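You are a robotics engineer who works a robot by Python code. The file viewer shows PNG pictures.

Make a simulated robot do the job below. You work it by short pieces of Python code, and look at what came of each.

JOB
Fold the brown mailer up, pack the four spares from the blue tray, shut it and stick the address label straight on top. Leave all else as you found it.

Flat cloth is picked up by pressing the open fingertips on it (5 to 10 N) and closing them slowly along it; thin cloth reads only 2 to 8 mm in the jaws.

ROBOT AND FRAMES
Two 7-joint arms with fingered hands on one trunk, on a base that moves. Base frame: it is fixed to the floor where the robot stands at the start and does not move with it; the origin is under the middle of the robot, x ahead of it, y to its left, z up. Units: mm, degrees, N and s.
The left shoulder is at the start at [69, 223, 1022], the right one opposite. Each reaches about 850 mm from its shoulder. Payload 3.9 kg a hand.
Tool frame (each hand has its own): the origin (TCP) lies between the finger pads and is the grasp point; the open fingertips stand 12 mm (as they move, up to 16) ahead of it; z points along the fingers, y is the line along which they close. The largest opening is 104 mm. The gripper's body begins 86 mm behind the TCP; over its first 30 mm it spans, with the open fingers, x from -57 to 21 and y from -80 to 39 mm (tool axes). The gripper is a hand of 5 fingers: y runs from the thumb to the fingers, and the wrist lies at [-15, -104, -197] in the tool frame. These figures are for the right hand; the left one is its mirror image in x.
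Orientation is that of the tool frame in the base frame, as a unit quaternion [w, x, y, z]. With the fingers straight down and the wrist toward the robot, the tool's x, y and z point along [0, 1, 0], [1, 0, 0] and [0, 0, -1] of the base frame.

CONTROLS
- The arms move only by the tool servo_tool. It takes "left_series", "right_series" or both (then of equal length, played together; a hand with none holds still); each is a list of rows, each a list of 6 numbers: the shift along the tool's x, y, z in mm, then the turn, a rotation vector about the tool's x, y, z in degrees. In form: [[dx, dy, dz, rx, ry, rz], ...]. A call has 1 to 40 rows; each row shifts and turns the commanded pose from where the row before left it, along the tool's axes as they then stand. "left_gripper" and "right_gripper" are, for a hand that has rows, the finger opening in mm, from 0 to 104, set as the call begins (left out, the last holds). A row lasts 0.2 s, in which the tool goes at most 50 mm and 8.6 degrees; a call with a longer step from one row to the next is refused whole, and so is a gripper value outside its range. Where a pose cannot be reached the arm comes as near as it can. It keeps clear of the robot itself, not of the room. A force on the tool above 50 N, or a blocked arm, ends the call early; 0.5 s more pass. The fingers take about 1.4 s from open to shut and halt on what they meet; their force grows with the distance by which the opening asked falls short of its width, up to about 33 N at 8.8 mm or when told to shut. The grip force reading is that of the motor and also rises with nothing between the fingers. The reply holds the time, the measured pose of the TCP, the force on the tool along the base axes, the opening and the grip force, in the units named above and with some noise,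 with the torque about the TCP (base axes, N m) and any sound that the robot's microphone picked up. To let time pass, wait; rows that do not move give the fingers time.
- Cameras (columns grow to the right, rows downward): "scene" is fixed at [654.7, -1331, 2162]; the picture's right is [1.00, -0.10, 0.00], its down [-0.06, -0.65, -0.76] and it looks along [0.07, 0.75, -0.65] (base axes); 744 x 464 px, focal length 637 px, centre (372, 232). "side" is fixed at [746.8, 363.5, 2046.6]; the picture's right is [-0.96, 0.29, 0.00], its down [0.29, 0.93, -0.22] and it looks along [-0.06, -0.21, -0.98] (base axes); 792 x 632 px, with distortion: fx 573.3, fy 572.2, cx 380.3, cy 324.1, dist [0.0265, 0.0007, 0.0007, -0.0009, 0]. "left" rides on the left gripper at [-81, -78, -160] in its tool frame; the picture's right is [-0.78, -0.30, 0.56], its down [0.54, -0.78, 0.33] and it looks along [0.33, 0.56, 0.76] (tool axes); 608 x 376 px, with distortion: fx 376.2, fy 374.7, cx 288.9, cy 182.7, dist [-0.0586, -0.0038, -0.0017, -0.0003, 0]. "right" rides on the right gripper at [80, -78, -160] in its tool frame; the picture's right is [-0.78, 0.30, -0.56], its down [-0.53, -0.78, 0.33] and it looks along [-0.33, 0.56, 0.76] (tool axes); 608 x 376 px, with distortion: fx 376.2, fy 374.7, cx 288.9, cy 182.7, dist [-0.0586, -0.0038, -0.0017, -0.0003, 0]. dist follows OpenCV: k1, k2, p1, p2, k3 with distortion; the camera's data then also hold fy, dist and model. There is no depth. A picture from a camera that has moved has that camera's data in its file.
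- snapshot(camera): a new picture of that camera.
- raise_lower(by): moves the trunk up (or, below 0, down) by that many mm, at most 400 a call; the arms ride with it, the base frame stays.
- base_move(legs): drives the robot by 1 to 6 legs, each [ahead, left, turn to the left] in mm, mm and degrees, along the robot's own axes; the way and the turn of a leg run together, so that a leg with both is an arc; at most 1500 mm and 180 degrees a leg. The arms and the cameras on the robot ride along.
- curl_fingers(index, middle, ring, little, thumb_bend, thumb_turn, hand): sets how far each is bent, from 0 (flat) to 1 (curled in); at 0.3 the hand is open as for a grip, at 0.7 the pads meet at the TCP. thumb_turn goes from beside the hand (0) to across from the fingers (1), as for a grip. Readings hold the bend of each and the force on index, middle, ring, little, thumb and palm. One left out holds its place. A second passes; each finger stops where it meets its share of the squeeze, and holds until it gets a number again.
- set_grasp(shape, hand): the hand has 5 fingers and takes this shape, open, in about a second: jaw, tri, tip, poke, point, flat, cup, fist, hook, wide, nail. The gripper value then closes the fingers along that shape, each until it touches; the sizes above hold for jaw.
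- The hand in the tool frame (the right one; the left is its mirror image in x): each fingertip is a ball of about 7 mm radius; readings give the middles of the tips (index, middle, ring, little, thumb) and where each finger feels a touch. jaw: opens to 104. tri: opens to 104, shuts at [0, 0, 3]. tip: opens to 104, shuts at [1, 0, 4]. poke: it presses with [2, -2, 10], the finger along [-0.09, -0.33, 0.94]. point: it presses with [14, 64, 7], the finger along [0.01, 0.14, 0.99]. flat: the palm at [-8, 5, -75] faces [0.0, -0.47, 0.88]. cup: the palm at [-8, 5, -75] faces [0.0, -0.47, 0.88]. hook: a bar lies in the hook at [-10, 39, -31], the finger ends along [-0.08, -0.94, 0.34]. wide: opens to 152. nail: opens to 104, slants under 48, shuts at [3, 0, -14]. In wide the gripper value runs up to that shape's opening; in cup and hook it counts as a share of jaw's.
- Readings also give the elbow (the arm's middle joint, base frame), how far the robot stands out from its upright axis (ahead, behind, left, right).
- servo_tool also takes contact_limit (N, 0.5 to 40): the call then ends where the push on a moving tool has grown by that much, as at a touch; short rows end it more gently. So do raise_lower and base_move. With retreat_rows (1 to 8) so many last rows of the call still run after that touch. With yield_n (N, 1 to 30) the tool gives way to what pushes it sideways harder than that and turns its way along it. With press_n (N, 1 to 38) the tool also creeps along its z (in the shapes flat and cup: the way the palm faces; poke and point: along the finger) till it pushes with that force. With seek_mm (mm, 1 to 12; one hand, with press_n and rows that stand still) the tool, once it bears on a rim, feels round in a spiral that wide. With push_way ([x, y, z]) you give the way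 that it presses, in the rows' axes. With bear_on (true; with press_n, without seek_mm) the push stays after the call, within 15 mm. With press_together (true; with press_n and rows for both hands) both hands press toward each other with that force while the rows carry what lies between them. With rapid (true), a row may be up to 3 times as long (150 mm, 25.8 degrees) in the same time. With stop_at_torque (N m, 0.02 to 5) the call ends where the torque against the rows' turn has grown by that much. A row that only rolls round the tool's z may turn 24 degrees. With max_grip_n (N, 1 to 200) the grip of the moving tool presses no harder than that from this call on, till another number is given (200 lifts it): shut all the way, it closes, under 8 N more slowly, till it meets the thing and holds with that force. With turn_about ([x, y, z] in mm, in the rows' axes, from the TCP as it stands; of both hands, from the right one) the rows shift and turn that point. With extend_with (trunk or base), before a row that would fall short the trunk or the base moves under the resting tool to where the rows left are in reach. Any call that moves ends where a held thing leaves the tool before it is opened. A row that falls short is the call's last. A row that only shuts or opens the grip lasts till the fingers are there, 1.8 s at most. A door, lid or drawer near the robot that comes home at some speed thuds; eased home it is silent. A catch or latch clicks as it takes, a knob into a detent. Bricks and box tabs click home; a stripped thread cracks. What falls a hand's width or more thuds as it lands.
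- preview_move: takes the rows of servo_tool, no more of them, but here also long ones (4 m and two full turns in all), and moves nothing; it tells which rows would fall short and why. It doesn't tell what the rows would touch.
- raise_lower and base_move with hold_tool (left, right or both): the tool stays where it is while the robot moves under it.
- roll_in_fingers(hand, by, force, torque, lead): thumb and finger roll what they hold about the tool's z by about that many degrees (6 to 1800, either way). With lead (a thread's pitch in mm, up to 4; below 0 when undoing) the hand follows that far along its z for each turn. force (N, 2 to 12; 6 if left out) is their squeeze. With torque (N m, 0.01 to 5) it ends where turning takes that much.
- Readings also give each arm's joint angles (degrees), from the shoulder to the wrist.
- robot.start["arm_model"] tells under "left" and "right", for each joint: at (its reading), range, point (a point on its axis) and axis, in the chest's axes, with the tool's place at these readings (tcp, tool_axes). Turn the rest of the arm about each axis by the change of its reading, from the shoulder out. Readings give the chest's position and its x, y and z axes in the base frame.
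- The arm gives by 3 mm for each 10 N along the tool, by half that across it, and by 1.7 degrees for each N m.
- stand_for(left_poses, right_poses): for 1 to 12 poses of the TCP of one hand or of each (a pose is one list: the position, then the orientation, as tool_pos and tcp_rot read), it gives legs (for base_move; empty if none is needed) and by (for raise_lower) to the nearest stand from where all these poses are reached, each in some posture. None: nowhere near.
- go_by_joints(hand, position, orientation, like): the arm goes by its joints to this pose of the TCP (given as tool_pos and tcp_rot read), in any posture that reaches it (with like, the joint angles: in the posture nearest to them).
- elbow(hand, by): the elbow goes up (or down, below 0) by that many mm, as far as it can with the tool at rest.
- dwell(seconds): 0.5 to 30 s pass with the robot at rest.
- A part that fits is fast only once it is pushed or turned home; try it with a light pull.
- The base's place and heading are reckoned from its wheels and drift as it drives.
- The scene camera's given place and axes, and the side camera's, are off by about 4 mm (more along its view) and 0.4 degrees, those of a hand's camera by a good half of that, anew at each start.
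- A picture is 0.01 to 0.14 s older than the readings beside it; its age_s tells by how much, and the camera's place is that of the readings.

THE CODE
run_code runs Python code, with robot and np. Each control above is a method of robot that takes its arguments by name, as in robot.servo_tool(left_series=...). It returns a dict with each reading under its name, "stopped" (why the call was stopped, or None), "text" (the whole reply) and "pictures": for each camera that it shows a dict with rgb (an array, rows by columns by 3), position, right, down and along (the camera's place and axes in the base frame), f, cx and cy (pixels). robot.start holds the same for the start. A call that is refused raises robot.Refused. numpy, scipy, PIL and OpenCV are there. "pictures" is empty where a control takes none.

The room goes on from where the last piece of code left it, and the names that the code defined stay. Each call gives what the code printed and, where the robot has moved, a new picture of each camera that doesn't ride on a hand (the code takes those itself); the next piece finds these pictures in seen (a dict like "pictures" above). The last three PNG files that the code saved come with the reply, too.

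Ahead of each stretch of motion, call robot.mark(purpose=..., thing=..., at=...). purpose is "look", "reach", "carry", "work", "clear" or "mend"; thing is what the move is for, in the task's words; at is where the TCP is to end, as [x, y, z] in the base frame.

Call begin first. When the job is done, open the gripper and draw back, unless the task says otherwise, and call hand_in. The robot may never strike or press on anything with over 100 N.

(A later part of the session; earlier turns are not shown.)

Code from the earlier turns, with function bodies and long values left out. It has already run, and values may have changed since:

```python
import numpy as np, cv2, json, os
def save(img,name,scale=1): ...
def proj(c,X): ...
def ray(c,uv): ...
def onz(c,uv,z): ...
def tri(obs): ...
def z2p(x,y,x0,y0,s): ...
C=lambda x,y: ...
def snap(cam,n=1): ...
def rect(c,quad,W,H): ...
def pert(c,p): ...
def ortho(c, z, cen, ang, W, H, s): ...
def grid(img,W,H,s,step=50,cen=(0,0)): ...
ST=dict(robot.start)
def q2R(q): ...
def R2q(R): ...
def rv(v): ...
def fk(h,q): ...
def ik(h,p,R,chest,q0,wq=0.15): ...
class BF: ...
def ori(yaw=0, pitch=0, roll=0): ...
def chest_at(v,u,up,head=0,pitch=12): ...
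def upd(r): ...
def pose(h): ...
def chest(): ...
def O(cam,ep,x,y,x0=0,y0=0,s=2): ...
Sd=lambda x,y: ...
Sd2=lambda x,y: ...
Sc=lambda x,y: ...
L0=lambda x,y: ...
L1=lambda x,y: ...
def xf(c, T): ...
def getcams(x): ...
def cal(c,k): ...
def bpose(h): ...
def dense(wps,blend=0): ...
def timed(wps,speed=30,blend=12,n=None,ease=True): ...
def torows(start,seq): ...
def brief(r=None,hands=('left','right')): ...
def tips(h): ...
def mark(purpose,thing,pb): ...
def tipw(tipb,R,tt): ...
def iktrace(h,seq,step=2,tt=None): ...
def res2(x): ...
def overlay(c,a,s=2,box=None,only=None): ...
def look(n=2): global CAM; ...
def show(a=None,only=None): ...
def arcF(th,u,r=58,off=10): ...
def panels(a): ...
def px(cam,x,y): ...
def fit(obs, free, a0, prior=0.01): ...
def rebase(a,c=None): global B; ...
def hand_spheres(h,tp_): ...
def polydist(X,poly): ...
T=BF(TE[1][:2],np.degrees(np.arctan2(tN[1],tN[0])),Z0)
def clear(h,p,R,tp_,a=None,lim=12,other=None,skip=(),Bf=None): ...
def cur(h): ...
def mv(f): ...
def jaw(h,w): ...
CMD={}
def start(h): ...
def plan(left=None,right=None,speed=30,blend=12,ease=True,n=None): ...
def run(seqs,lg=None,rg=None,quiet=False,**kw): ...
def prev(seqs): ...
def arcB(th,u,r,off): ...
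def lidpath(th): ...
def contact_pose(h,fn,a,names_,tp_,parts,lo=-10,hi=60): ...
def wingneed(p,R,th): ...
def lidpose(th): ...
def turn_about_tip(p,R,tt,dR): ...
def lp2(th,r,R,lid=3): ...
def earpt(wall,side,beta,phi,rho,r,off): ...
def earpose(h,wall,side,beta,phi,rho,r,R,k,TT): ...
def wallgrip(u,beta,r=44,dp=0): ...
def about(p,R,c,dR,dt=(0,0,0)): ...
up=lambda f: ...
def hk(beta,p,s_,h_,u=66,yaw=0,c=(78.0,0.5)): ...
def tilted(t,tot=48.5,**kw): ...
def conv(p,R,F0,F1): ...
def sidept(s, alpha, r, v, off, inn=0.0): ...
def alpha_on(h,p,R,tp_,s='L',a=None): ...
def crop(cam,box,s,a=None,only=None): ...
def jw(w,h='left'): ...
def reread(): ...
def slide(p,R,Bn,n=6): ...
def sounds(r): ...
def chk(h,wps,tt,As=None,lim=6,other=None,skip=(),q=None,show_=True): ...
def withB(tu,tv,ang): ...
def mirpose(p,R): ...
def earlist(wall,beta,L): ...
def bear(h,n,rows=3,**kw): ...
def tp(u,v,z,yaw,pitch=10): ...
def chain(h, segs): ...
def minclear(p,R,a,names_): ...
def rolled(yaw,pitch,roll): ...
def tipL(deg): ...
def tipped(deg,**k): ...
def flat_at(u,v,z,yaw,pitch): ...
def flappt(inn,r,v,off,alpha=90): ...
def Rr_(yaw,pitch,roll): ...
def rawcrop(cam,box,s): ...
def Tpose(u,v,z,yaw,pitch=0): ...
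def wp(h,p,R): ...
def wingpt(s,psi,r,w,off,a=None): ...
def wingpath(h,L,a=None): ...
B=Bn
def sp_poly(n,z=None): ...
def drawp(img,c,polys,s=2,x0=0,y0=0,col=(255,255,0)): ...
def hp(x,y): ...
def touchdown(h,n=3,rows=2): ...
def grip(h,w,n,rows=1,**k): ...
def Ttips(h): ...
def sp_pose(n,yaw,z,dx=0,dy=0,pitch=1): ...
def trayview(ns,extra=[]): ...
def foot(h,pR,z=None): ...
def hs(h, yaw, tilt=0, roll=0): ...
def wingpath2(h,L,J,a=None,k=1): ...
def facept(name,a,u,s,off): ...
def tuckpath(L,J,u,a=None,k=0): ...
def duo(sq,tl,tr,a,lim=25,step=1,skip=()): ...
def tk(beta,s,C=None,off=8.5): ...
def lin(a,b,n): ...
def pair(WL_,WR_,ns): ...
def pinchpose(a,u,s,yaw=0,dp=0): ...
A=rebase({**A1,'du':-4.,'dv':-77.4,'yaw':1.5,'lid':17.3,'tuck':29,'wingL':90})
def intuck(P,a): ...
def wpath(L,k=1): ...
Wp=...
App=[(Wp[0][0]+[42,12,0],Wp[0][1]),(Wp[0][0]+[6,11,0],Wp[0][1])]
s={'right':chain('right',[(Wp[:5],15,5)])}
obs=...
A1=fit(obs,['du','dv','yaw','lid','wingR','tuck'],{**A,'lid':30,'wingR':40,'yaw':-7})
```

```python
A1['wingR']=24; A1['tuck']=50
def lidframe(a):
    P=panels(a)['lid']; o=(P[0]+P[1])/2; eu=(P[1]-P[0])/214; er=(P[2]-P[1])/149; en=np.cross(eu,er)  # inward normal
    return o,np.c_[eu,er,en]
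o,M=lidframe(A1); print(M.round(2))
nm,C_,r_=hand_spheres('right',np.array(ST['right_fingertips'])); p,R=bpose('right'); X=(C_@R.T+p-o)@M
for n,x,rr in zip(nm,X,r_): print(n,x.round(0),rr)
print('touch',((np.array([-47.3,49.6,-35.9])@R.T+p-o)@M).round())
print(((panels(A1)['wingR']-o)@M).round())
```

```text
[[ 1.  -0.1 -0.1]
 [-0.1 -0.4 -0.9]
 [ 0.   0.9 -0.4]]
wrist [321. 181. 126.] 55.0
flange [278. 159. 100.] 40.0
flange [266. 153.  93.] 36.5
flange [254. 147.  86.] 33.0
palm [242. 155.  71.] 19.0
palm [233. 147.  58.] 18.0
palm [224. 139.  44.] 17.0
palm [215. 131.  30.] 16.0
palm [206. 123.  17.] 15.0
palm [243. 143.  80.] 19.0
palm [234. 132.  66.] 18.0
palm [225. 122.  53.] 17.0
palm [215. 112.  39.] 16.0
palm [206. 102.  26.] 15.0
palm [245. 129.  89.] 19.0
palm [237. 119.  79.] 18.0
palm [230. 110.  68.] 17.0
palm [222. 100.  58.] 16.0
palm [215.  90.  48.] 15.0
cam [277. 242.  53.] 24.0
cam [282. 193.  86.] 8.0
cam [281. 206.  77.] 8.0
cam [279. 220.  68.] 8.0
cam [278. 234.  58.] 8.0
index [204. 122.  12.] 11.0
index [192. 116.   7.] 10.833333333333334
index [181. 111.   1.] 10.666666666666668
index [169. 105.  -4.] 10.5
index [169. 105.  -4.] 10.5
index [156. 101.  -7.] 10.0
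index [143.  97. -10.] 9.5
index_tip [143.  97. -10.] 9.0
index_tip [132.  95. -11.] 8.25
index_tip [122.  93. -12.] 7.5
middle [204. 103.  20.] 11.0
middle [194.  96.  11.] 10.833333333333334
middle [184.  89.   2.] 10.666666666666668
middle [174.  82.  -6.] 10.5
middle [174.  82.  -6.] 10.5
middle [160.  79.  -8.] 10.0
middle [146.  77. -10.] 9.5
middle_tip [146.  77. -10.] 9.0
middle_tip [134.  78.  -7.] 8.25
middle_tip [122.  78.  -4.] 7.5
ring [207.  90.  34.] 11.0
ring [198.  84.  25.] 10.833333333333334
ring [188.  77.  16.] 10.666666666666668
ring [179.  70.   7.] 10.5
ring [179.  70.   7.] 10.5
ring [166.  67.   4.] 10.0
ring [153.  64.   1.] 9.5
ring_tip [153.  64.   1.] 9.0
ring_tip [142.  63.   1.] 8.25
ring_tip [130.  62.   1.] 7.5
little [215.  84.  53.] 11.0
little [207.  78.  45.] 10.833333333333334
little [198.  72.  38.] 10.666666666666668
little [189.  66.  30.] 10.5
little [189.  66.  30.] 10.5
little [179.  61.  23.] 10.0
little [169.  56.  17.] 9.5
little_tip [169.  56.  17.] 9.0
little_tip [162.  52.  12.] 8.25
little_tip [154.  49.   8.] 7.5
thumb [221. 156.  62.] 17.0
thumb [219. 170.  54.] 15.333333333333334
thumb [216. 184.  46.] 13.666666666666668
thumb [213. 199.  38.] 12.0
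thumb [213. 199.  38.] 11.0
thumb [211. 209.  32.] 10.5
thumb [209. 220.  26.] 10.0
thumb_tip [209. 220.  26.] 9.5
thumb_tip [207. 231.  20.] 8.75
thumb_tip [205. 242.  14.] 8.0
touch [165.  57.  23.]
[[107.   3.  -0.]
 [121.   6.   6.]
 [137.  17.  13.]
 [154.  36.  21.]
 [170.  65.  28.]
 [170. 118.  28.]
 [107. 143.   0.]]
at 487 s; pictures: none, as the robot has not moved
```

```python
A=rebase(A1); CMD.pop('right',None)
def touchinfo(h,p,R,J,a,name):
    nm,C_,r_=hand_spheres(h,J); X=C_@R.T+p; d=polydist(X,panels(a)[name])-r_-1.5; i=np.argsort(d)[:3]
    s=name[-1]; o=wingpt(s,a[name],0,0,0,a); er=wingpt(s,a[name],1,0,0,a)-o; ew=wingpt(s,a[name],0,1,0,a)-o
    return [(nm[k],round(d[k],1),'r%.0f w%.0f'%((X[k]-o)@er,(X[k]-o)@ew)) for k in i]
Jn=np.array(ST['right_fingertips'])
print(touchinfo('right',*bpose('right'),Jn,A,'wingR'))
def wpath(L,k=1,tilt=10):
    W=[];aa=[]
    for psi,lid,yaw,roll,r_,w_ in L:
        a_={**A,'lid':lid,'wingR':psi}; R=hs('right',yaw,tilt,roll)
        w,off=contact_pose('right',lambda off:tipw(wingpt('R',psi,r_,w_,off,a_),R,Jn[k]),a_,['wingR'],Jn,['index','middle','ring','little','palm'],lo=0,hi=70)
        W.append(w); aa.append(a_); print(psi,'off',off,w[0].round(),touchinfo('right',*w,Jn,a_,'wingR'))
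    return W,aa
print(bpose('right')[0])
Wp,aa=wpath([(24,30,74.4,0,78,12),(36,28,83,0,80,26),(50,26,89,0,82,40),(68,24,92,0,82,51),(90,21,94,0,82,54),(115,17,95,0,82,54),(143,12,95,0,82,54),(171,6,95,0,82,54)])
q=chk('right',Wp,Jn,aa,other=cur('left'),lim=10)
```

```text
frame [759.6 139.9 823.7] 18.1
[('little', np.float64(-0.8), 'r56 w64'), ('little_tip', np.float64(-0.3), 'r56 w64'), ('ring_tip', np.float64(-0.3), 'r62 w22')]
[124.3  -3.5 170.3]
24 off 23.5 [117.   8. 176.] [('little', np.float64(-0.2), 'r66 w75'), ('little', np.float64(2.7), 'r60 w64'), ('little_tip', np.float64(3.2), 'r60 w64')]
36 off 10.5 [116.  -9. 169.] [('little_tip', np.float64(-0.1), 'r59 w71'), ('ring_tip', np.float64(0.2), 'r65 w37'), ('little_tip', np.float64(1.3), 'r54 w63')]
50 off 9.0 [115. -22. 165.] [('middle_tip', np.float64(-0.0), 'r82 w40'), ('ring_tip', np.float64(1.1), 'r67 w51'), ('index_tip', np.float64(4.1), 'r97 w35')]
68 off 8.5 [107. -37. 161.] [('middle_tip', np.float64(-0.5), 'r82 w51'), ('index_tip', np.float64(1.6), 'r97 w45'), ('ring_tip', np.float64(4.0), 'r67 w61')]
90 off 9.0 [ 87. -42. 162.] [('index_tip', np.float64(-0.1), 'r98 w49'), ('middle_tip', np.float64(-0.0), 'r82 w54'), ('index_tip', np.float64(7.2), 'r101 w55')]
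115 off 10.5 [ 64. -36. 167.] [('index_tip', np.float64(-0.2), 'r98 w50'), ('middle_tip', np.float64(1.5), 'r82 w54'), ('index_tip', np.float64(9.0), 'r101 w53')]
143 off 11.0 [ 41. -18. 174.] [('index_tip', np.float64(-0.1), 'r98 w53'), ('middle_tip', np.float64(2.0), 'r82 w54'), ('index_tip', np.float64(9.4), 'r101 w50')]
171 off 9.5 [ 26.  14. 179.] [('index_tip', np.float64(-0.3), 'r99 w54'), ('middle_tip', np.float64(0.5), 'r82 w54'), ('ring_tip', np.float64(4.7), 'r65 w47')]
0 [117   8 176] q [ 14  46 -29 116  22 -21 119] err 0 0 elb [ 506 -342  156] {'little/wingR': 0, 'little_tip/wingR': 3, 'ring/wingR': 10}
1 [116  -9 169] q [  1  27 -15 122  16 -32 106] err 0 0 elb [ 434 -406   88] {'little_tip/wingR': 0, 'ring_tip/wingR': 0, 'little/wingR': 1, 'middle_tip/wingR': 1, 'ring/wingR': 5, 'index_tip/wingR': 7}
2 [115 -22 165] q [ -4  16 -11 126   8 -36 102] err 0 0 elb [ 383 -447   65] {'middle_tip/wingR': 0, 'ring_tip/wingR': 1, 'index_tip/wingR': 4, 'ring/wingR': 9, 'index/wingR': 9}
3 [107 -37 161] q [ -8  11 -12 128   0 -36 103] err 0 0 elb [ 359 -471   60] {'middle_tip/wingR': 0, 'index_tip/wingR': 2, 'ring_tip/wingR': 4}
4 [ 87 -42 162] q [ -8   8 -16 128 -10 -38 108] err 0 0 elb [ 339 -474   57] {'index_tip/wingR': 0, 'middle_tip/wingR': 0, 'ring_tip/wingR': 8}
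5 [ 64 -36 167] q [ -4   6 -21 126 -17 -40 113] err 0 0 elb [ 325 -459   54] {'index_tip/wingR': 0, 'middle_tip/wingR': 1}
6 [ 41 -18 174] q [  2   6 -24 123 -20 -43 117] err 0 0 elb [ 313 -428   54] {'index_tip/wingR': 0, 'middle_tip/wingR': 2}
7 [ 26  14 179] q [  8   5 -25 117 -19 -44 119] err 0 0 elb [ 304 -391   59] {'index_tip/wingR': 0, 'middle_tip/wingR': 0, 'ring_tip/wingR': 5, 'index_tip/lid': 8, 'middle_tip/lid': 9}
at 487 s; pictures: none, as the robot has not moved
```

```python
mark('work','right wing of the lid: fold it in',Wp[-1][0])
s={'right':chain('right',[(Wp[1:5],11,4)])}
print(len(s['right'])); ok=prev(s)
if ok:
    r=run(s); look(1); show({**A,'lid':21,'wingR':90})
```

```text
18
every row is in reach
  # left_touch: [-, [12.4, 24.7, 2.3], [27.9, 29.3, 2.4], -, -]
  # right_touch: [-, -, [-30.6, 37.9, -52.0], [-46.1, 49.3, -37.7], -]
  # right joints allow a turn about the tool's z of: [120.0, -30.0]
  # stops so far: 1, the hardest at 52 N
right p [ 88.8 -43.1 161.9] F [ 3.3 -0.9  0. ] w 156.8 ff [0.0, 0.1, 0.7, 2.8, 0.1, 0.0] q [  3.  30. -34. 129. -27. -46. 144.]
at 491 s; pictures: scene, side, a.png, b.png, c.png
```

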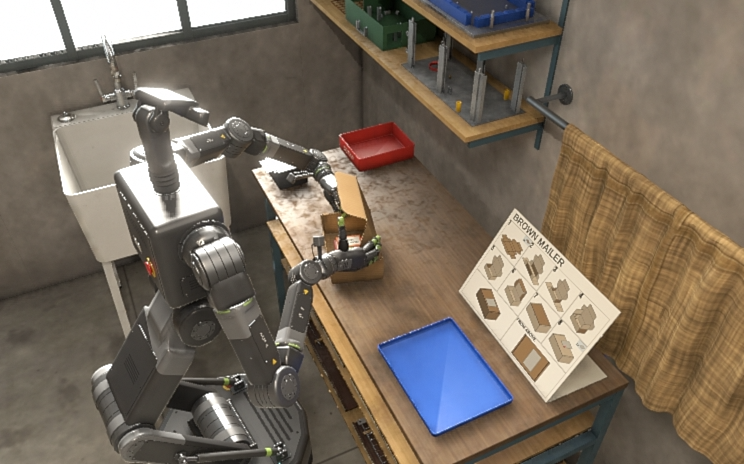

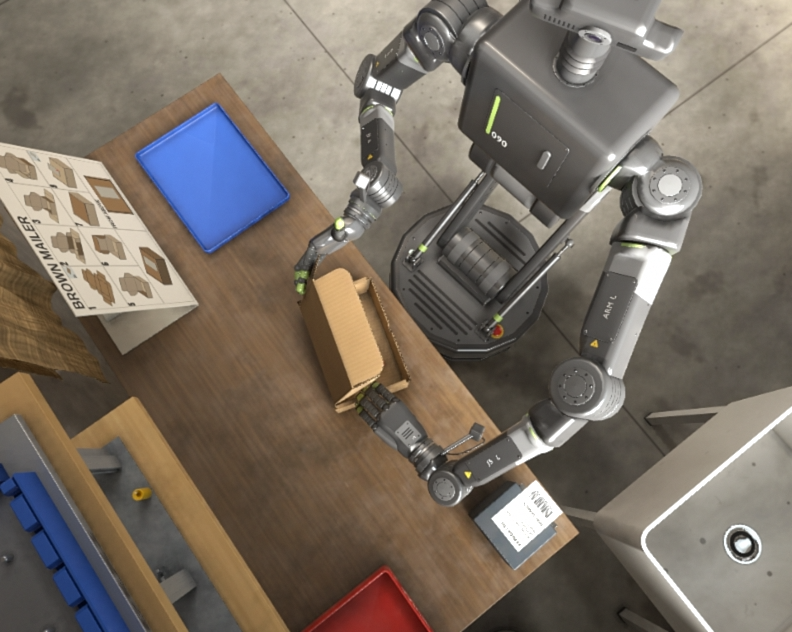

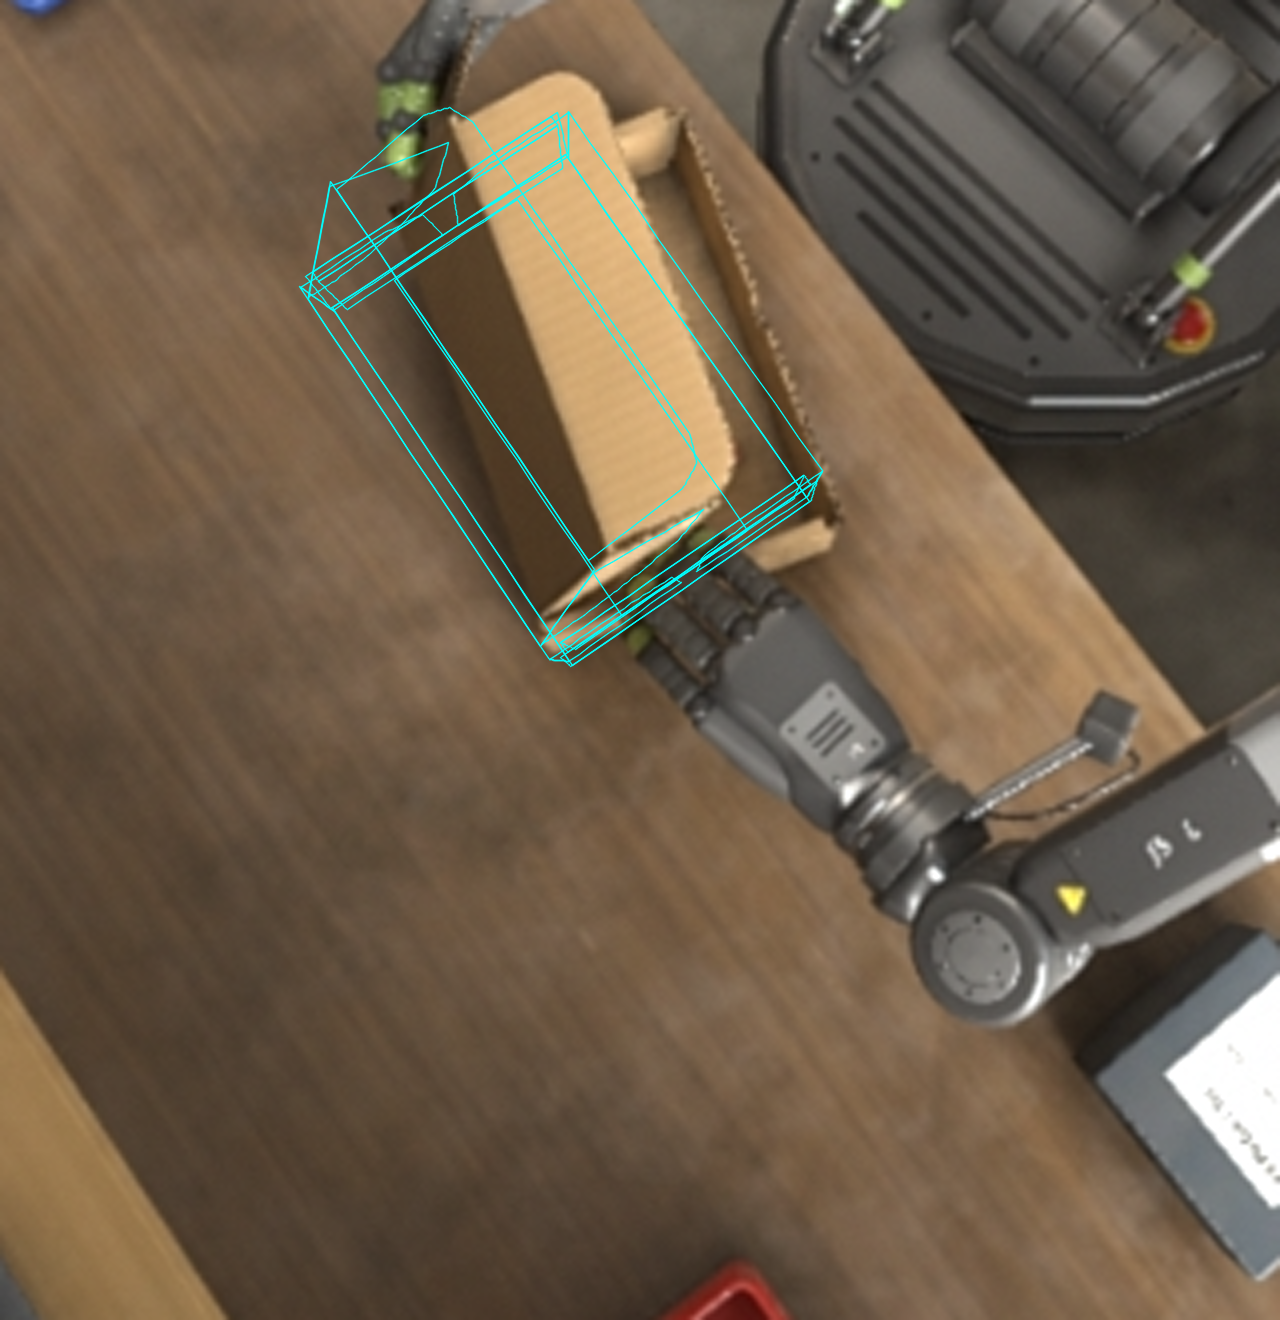

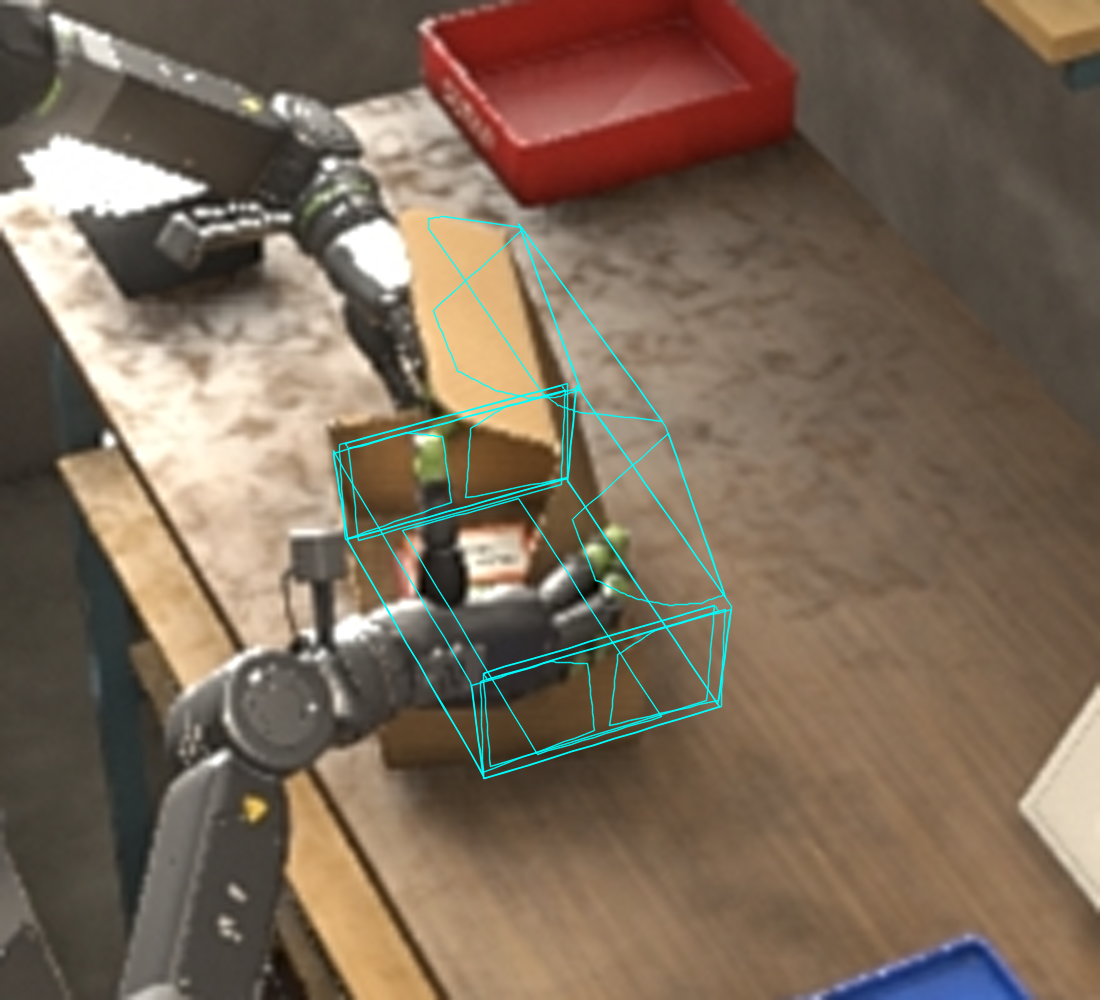

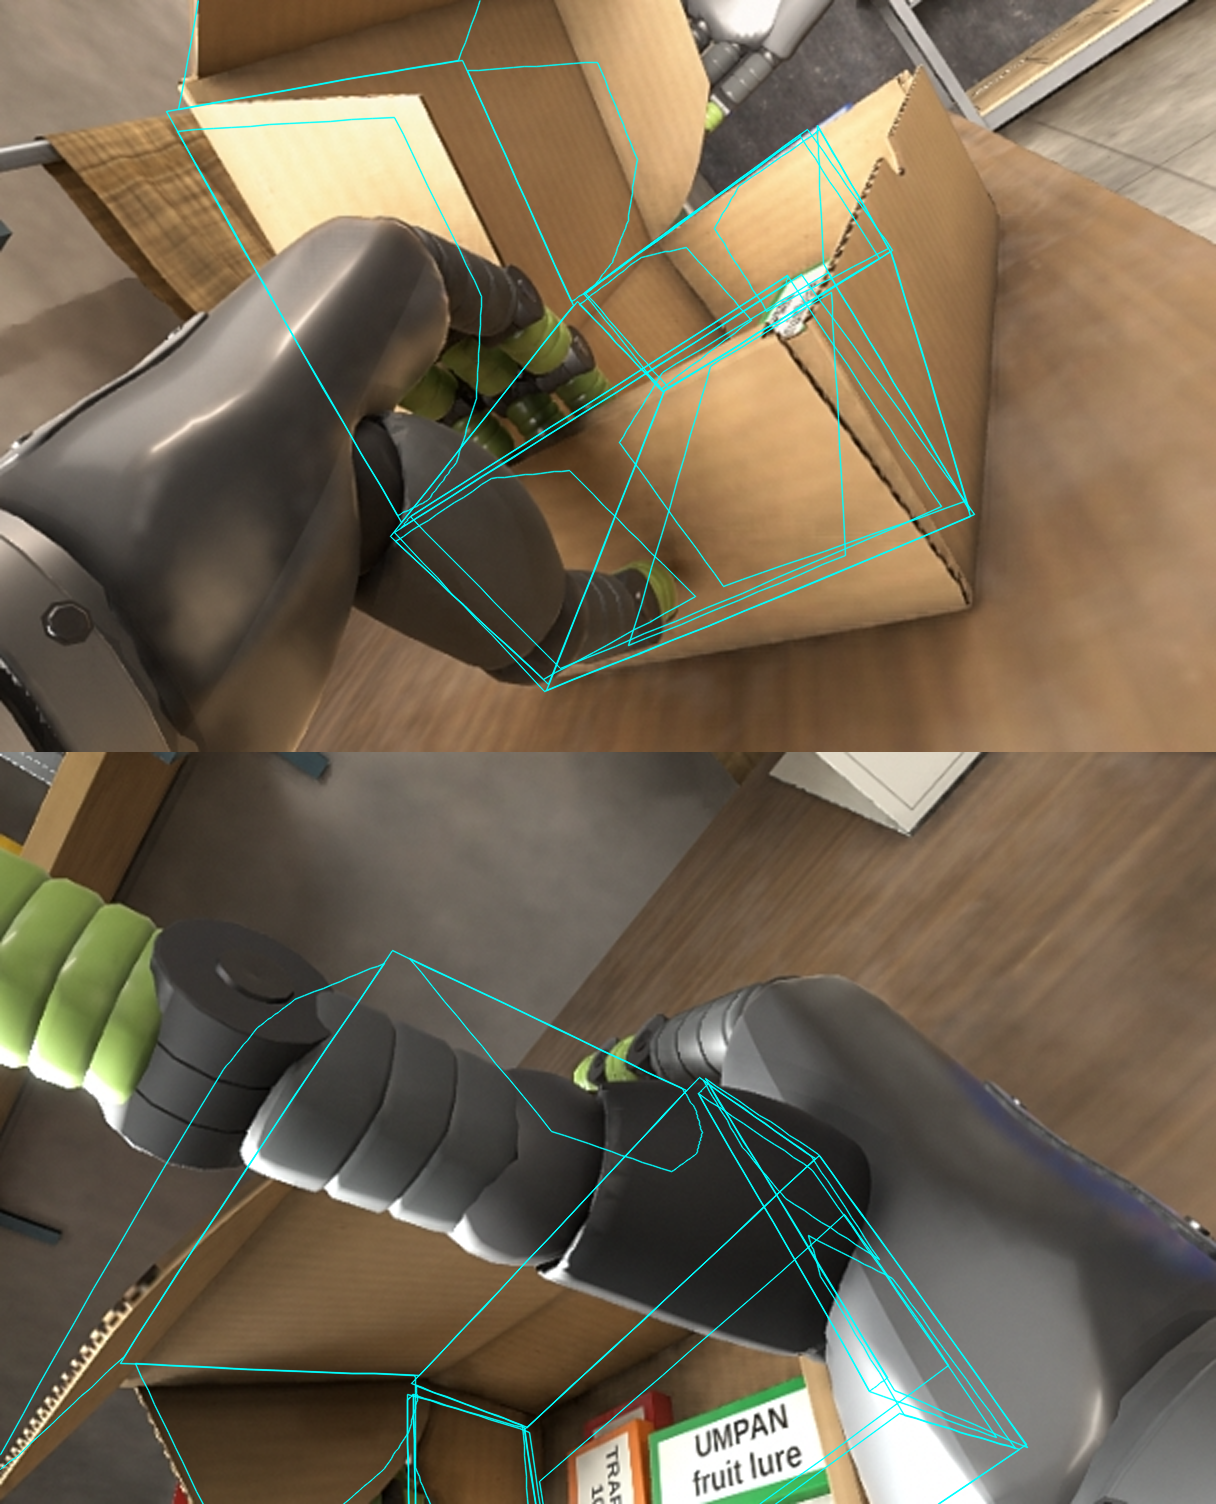

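```python
look(3)
obs=[('side','lid',2,452,116),('side','lid',3,608,549),('side','wingR',5,474,22),('side','front',2,684,112),('side','front',3,838,517),
('left','wingR',4,709,88),('left','wingR',3,695,180),('left','lid',(1,2),560,10),('left','lid',3,185,82),('left','base',0,968,603),('left','front',2,918,68),('left','base',1,997,208),
('scene','lid',3,497,222),('scene','lid',2,556,447),('scene','base',1,386,765),('side','tuck',(4,5),668,272)]
A1=fit(obs,['du','dv','yaw','lid','wingR','tuck'],{**A,'lid':25,'wingR':45,'yaw':-13,'dv':-25})
show(A1); print(tips('right')); print(tips('left')); brief()
print(clear(*cur('right'),A1)); print(clear(*cur('left'),A1))
print('T corners',T.l(B.w(panels(A1)['base'])).round())
im=CAM['left']['rgb']; from PIL import Image
save(np.array(Image.fromarray(im[0:150,260:410]).resize((1050,1050),Image.BICUBIC)),'b.png')
```

```text
{'front': 85.5, 'du': -12.0, 'dv': -25.4, 'yaw': -14.0, 'back': 85.2, 'lid': 25.2, 'frontL': 90, 'frontR': 90, 'rx': 0, 'dz': 0, 'wingL': 90, 'backL': 90, 'ry': -0.2, 'sideL': 90, 'sideR': 90, 'inL': 180, 'spL': 0, 'wingR': 34.5, 'backR': 90, 'inR': 180, 'spR': 0, 'tuck': 42.6}
res [ 1.6  3.2  0.9  0.7  2.6  3.6 12.6  2.1  7.8  4.1  2.4  1.   1.9  0.8  0.8  0. ]
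[[ 116.8    7.4  158.1]
 [ 117.     6.8  141.5]
 [ 120.2    5.2  128. ]
 [ 144.1   -9.7  110. ]
 [ 142.2 -109.4  282.2]]
[[-109.9   -7.2   76.9]
 [-112.5    9.4   76.7]
 [-113.7   25.7   81.8]
 [-125.6   38.8   90.5]
 [-151.1   -6.5   39.6]]
left p [-132.9   -4.6   60.7] F [-2.3 -1.2 14.7] w 38.8 ff [0.1, 3.9, 13.8, 0.0, 0.0, 0.0] q [  77.   27. -122.   42.   19.   76.   56.]
right p [ 88.8 -43.1 161.9] F [ 3.3 -0.9  0. ] w 156.8 ff [0.0, 0.1, 0.7, 2.8, 0.1, 0.0] q [  3.  30. -34. 129. -27. -46. 144.]
{'little/wingR': -6, 'little_tip/wingR': -5, 'ring/wingR': -4, 'ring_tip/wingR': -3, 'middle_tip/wingR': 0, 'middle_tip/lid': 2}
{'middle/wingL': -9, 'middle_tip/wingL': -9, 'ring_tip/spineL': -5, 'ring_tip/inL': -5, 'ring_tip/wingL': -4, 'ring/wingL': -3}
T corners [[440.  99.  -0.]
 [666.  34.   0.]
 [708. 182.   0.]
 [482. 246.  -0.]]
at 491 s; pictures: a.png, c.png, b.png
```

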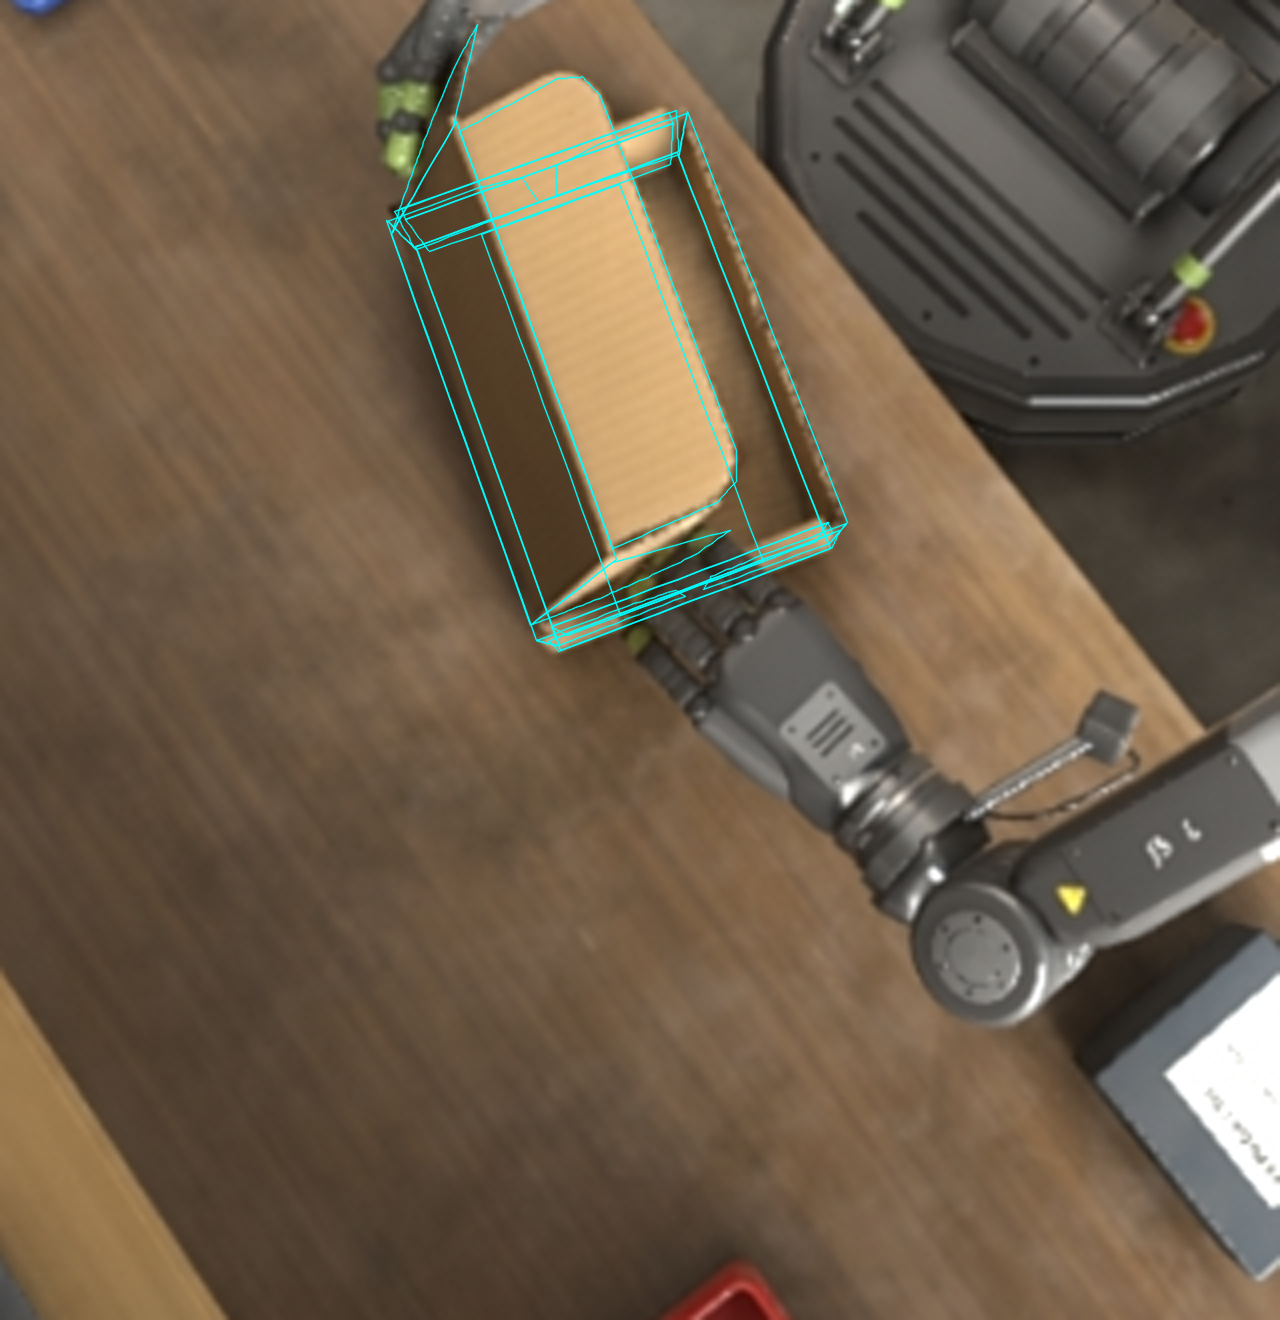

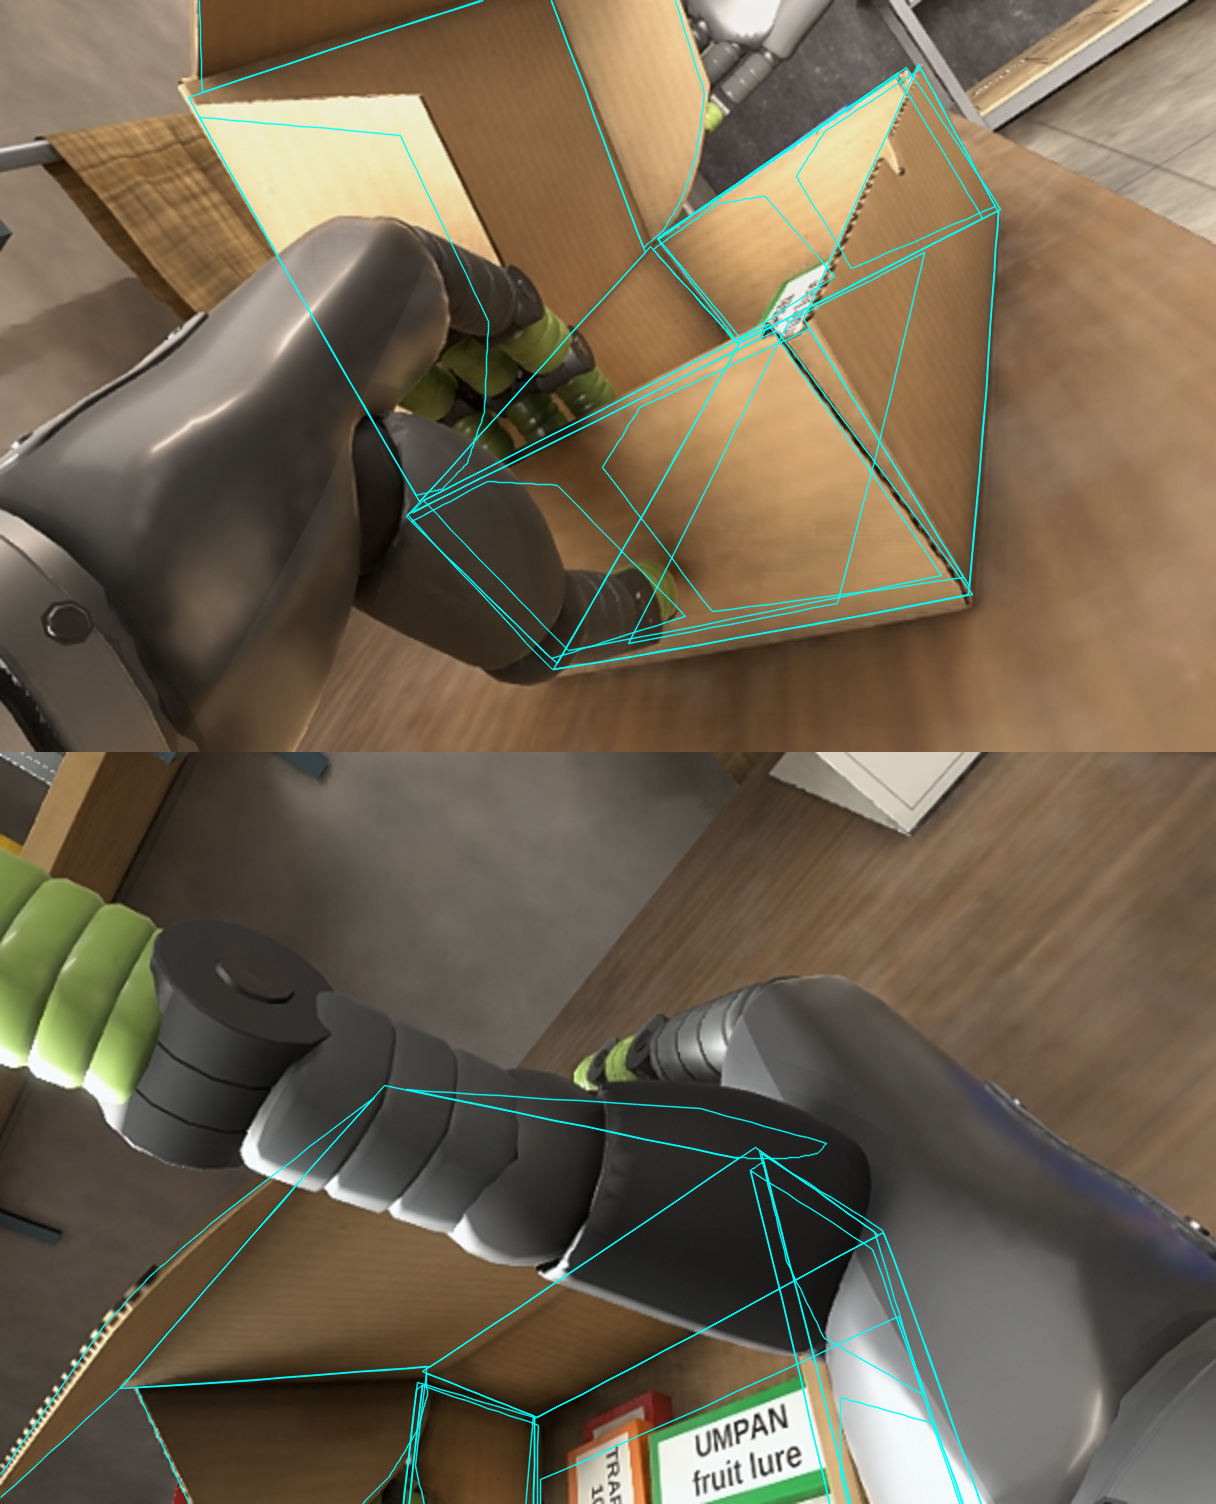

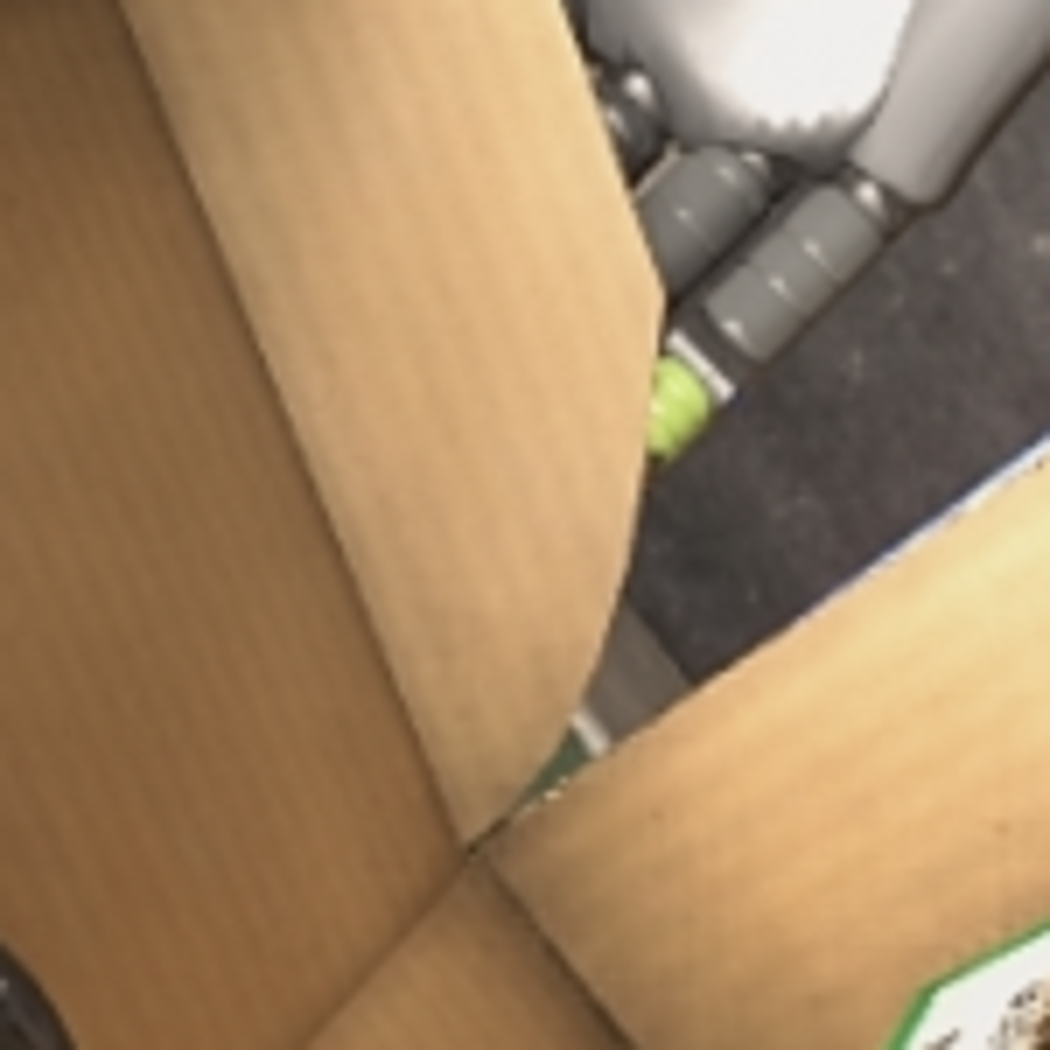

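```python
A=rebase(A1)
mark('mend','right wing of the lid: flat hand for a sideways push',bpose('right')[0])
r=upd(robot.curl_fingers(hand='right',index=0.03,middle=0.03,ring=0.03,little=0.03)); brief(r); Jn=np.array(ST['right_fingertips']); print(Jn); print(tips('right'))
look(2); show(A)
```

```text
frame [731.7 143.4 823.7] 4.1
  # left_mean force: [-1.14, 1.77, 17.03]
  # left_touch: [-, [12.1, 22.8, 2.3], [27.3, 27.5, 2.0], -, -]
  # right_mean force: [0.93, -1.35, 0.43]
  # right_touch: [-, -, [-30.6, 46.1, -54.7], -, -]
  # stops so far: 1, the hardest at 52 N
left p [-123.2   -7.5   60.6] F [-0.9 -2.  18.7] w 39.2 ff [0.1, 4.3, 19.3, 0.1, 0.0, 0.1] q [  77.   27. -122.   42.   19.   76.   55.]
right p [100.7   8.1 161.1] F [ 1.8  0.8 -0.2] w 164.4 ff [0.0, 0.1, 2.1, 0.0, 0.0, 0.1] q [  3.  30. -34. 128. -26. -46. 145.]
[[  8.4  81.7  -9.9]
 [-10.6 102.1 -15.4]
 [-28.8  90.9 -17.2]
 [-46.7  74.9 -34.9]
 [107.4 -45.7 -89.9]]
[[135.   83.3 157.5]
 [147.   97.5 136.1]
 [145.8  83.4 120. ]
 [158.2  60.  106.3]
 [169.1 -43.2 281.1]]
at 493 s; pictures: scene, side, a.png, b.png, c.png
```

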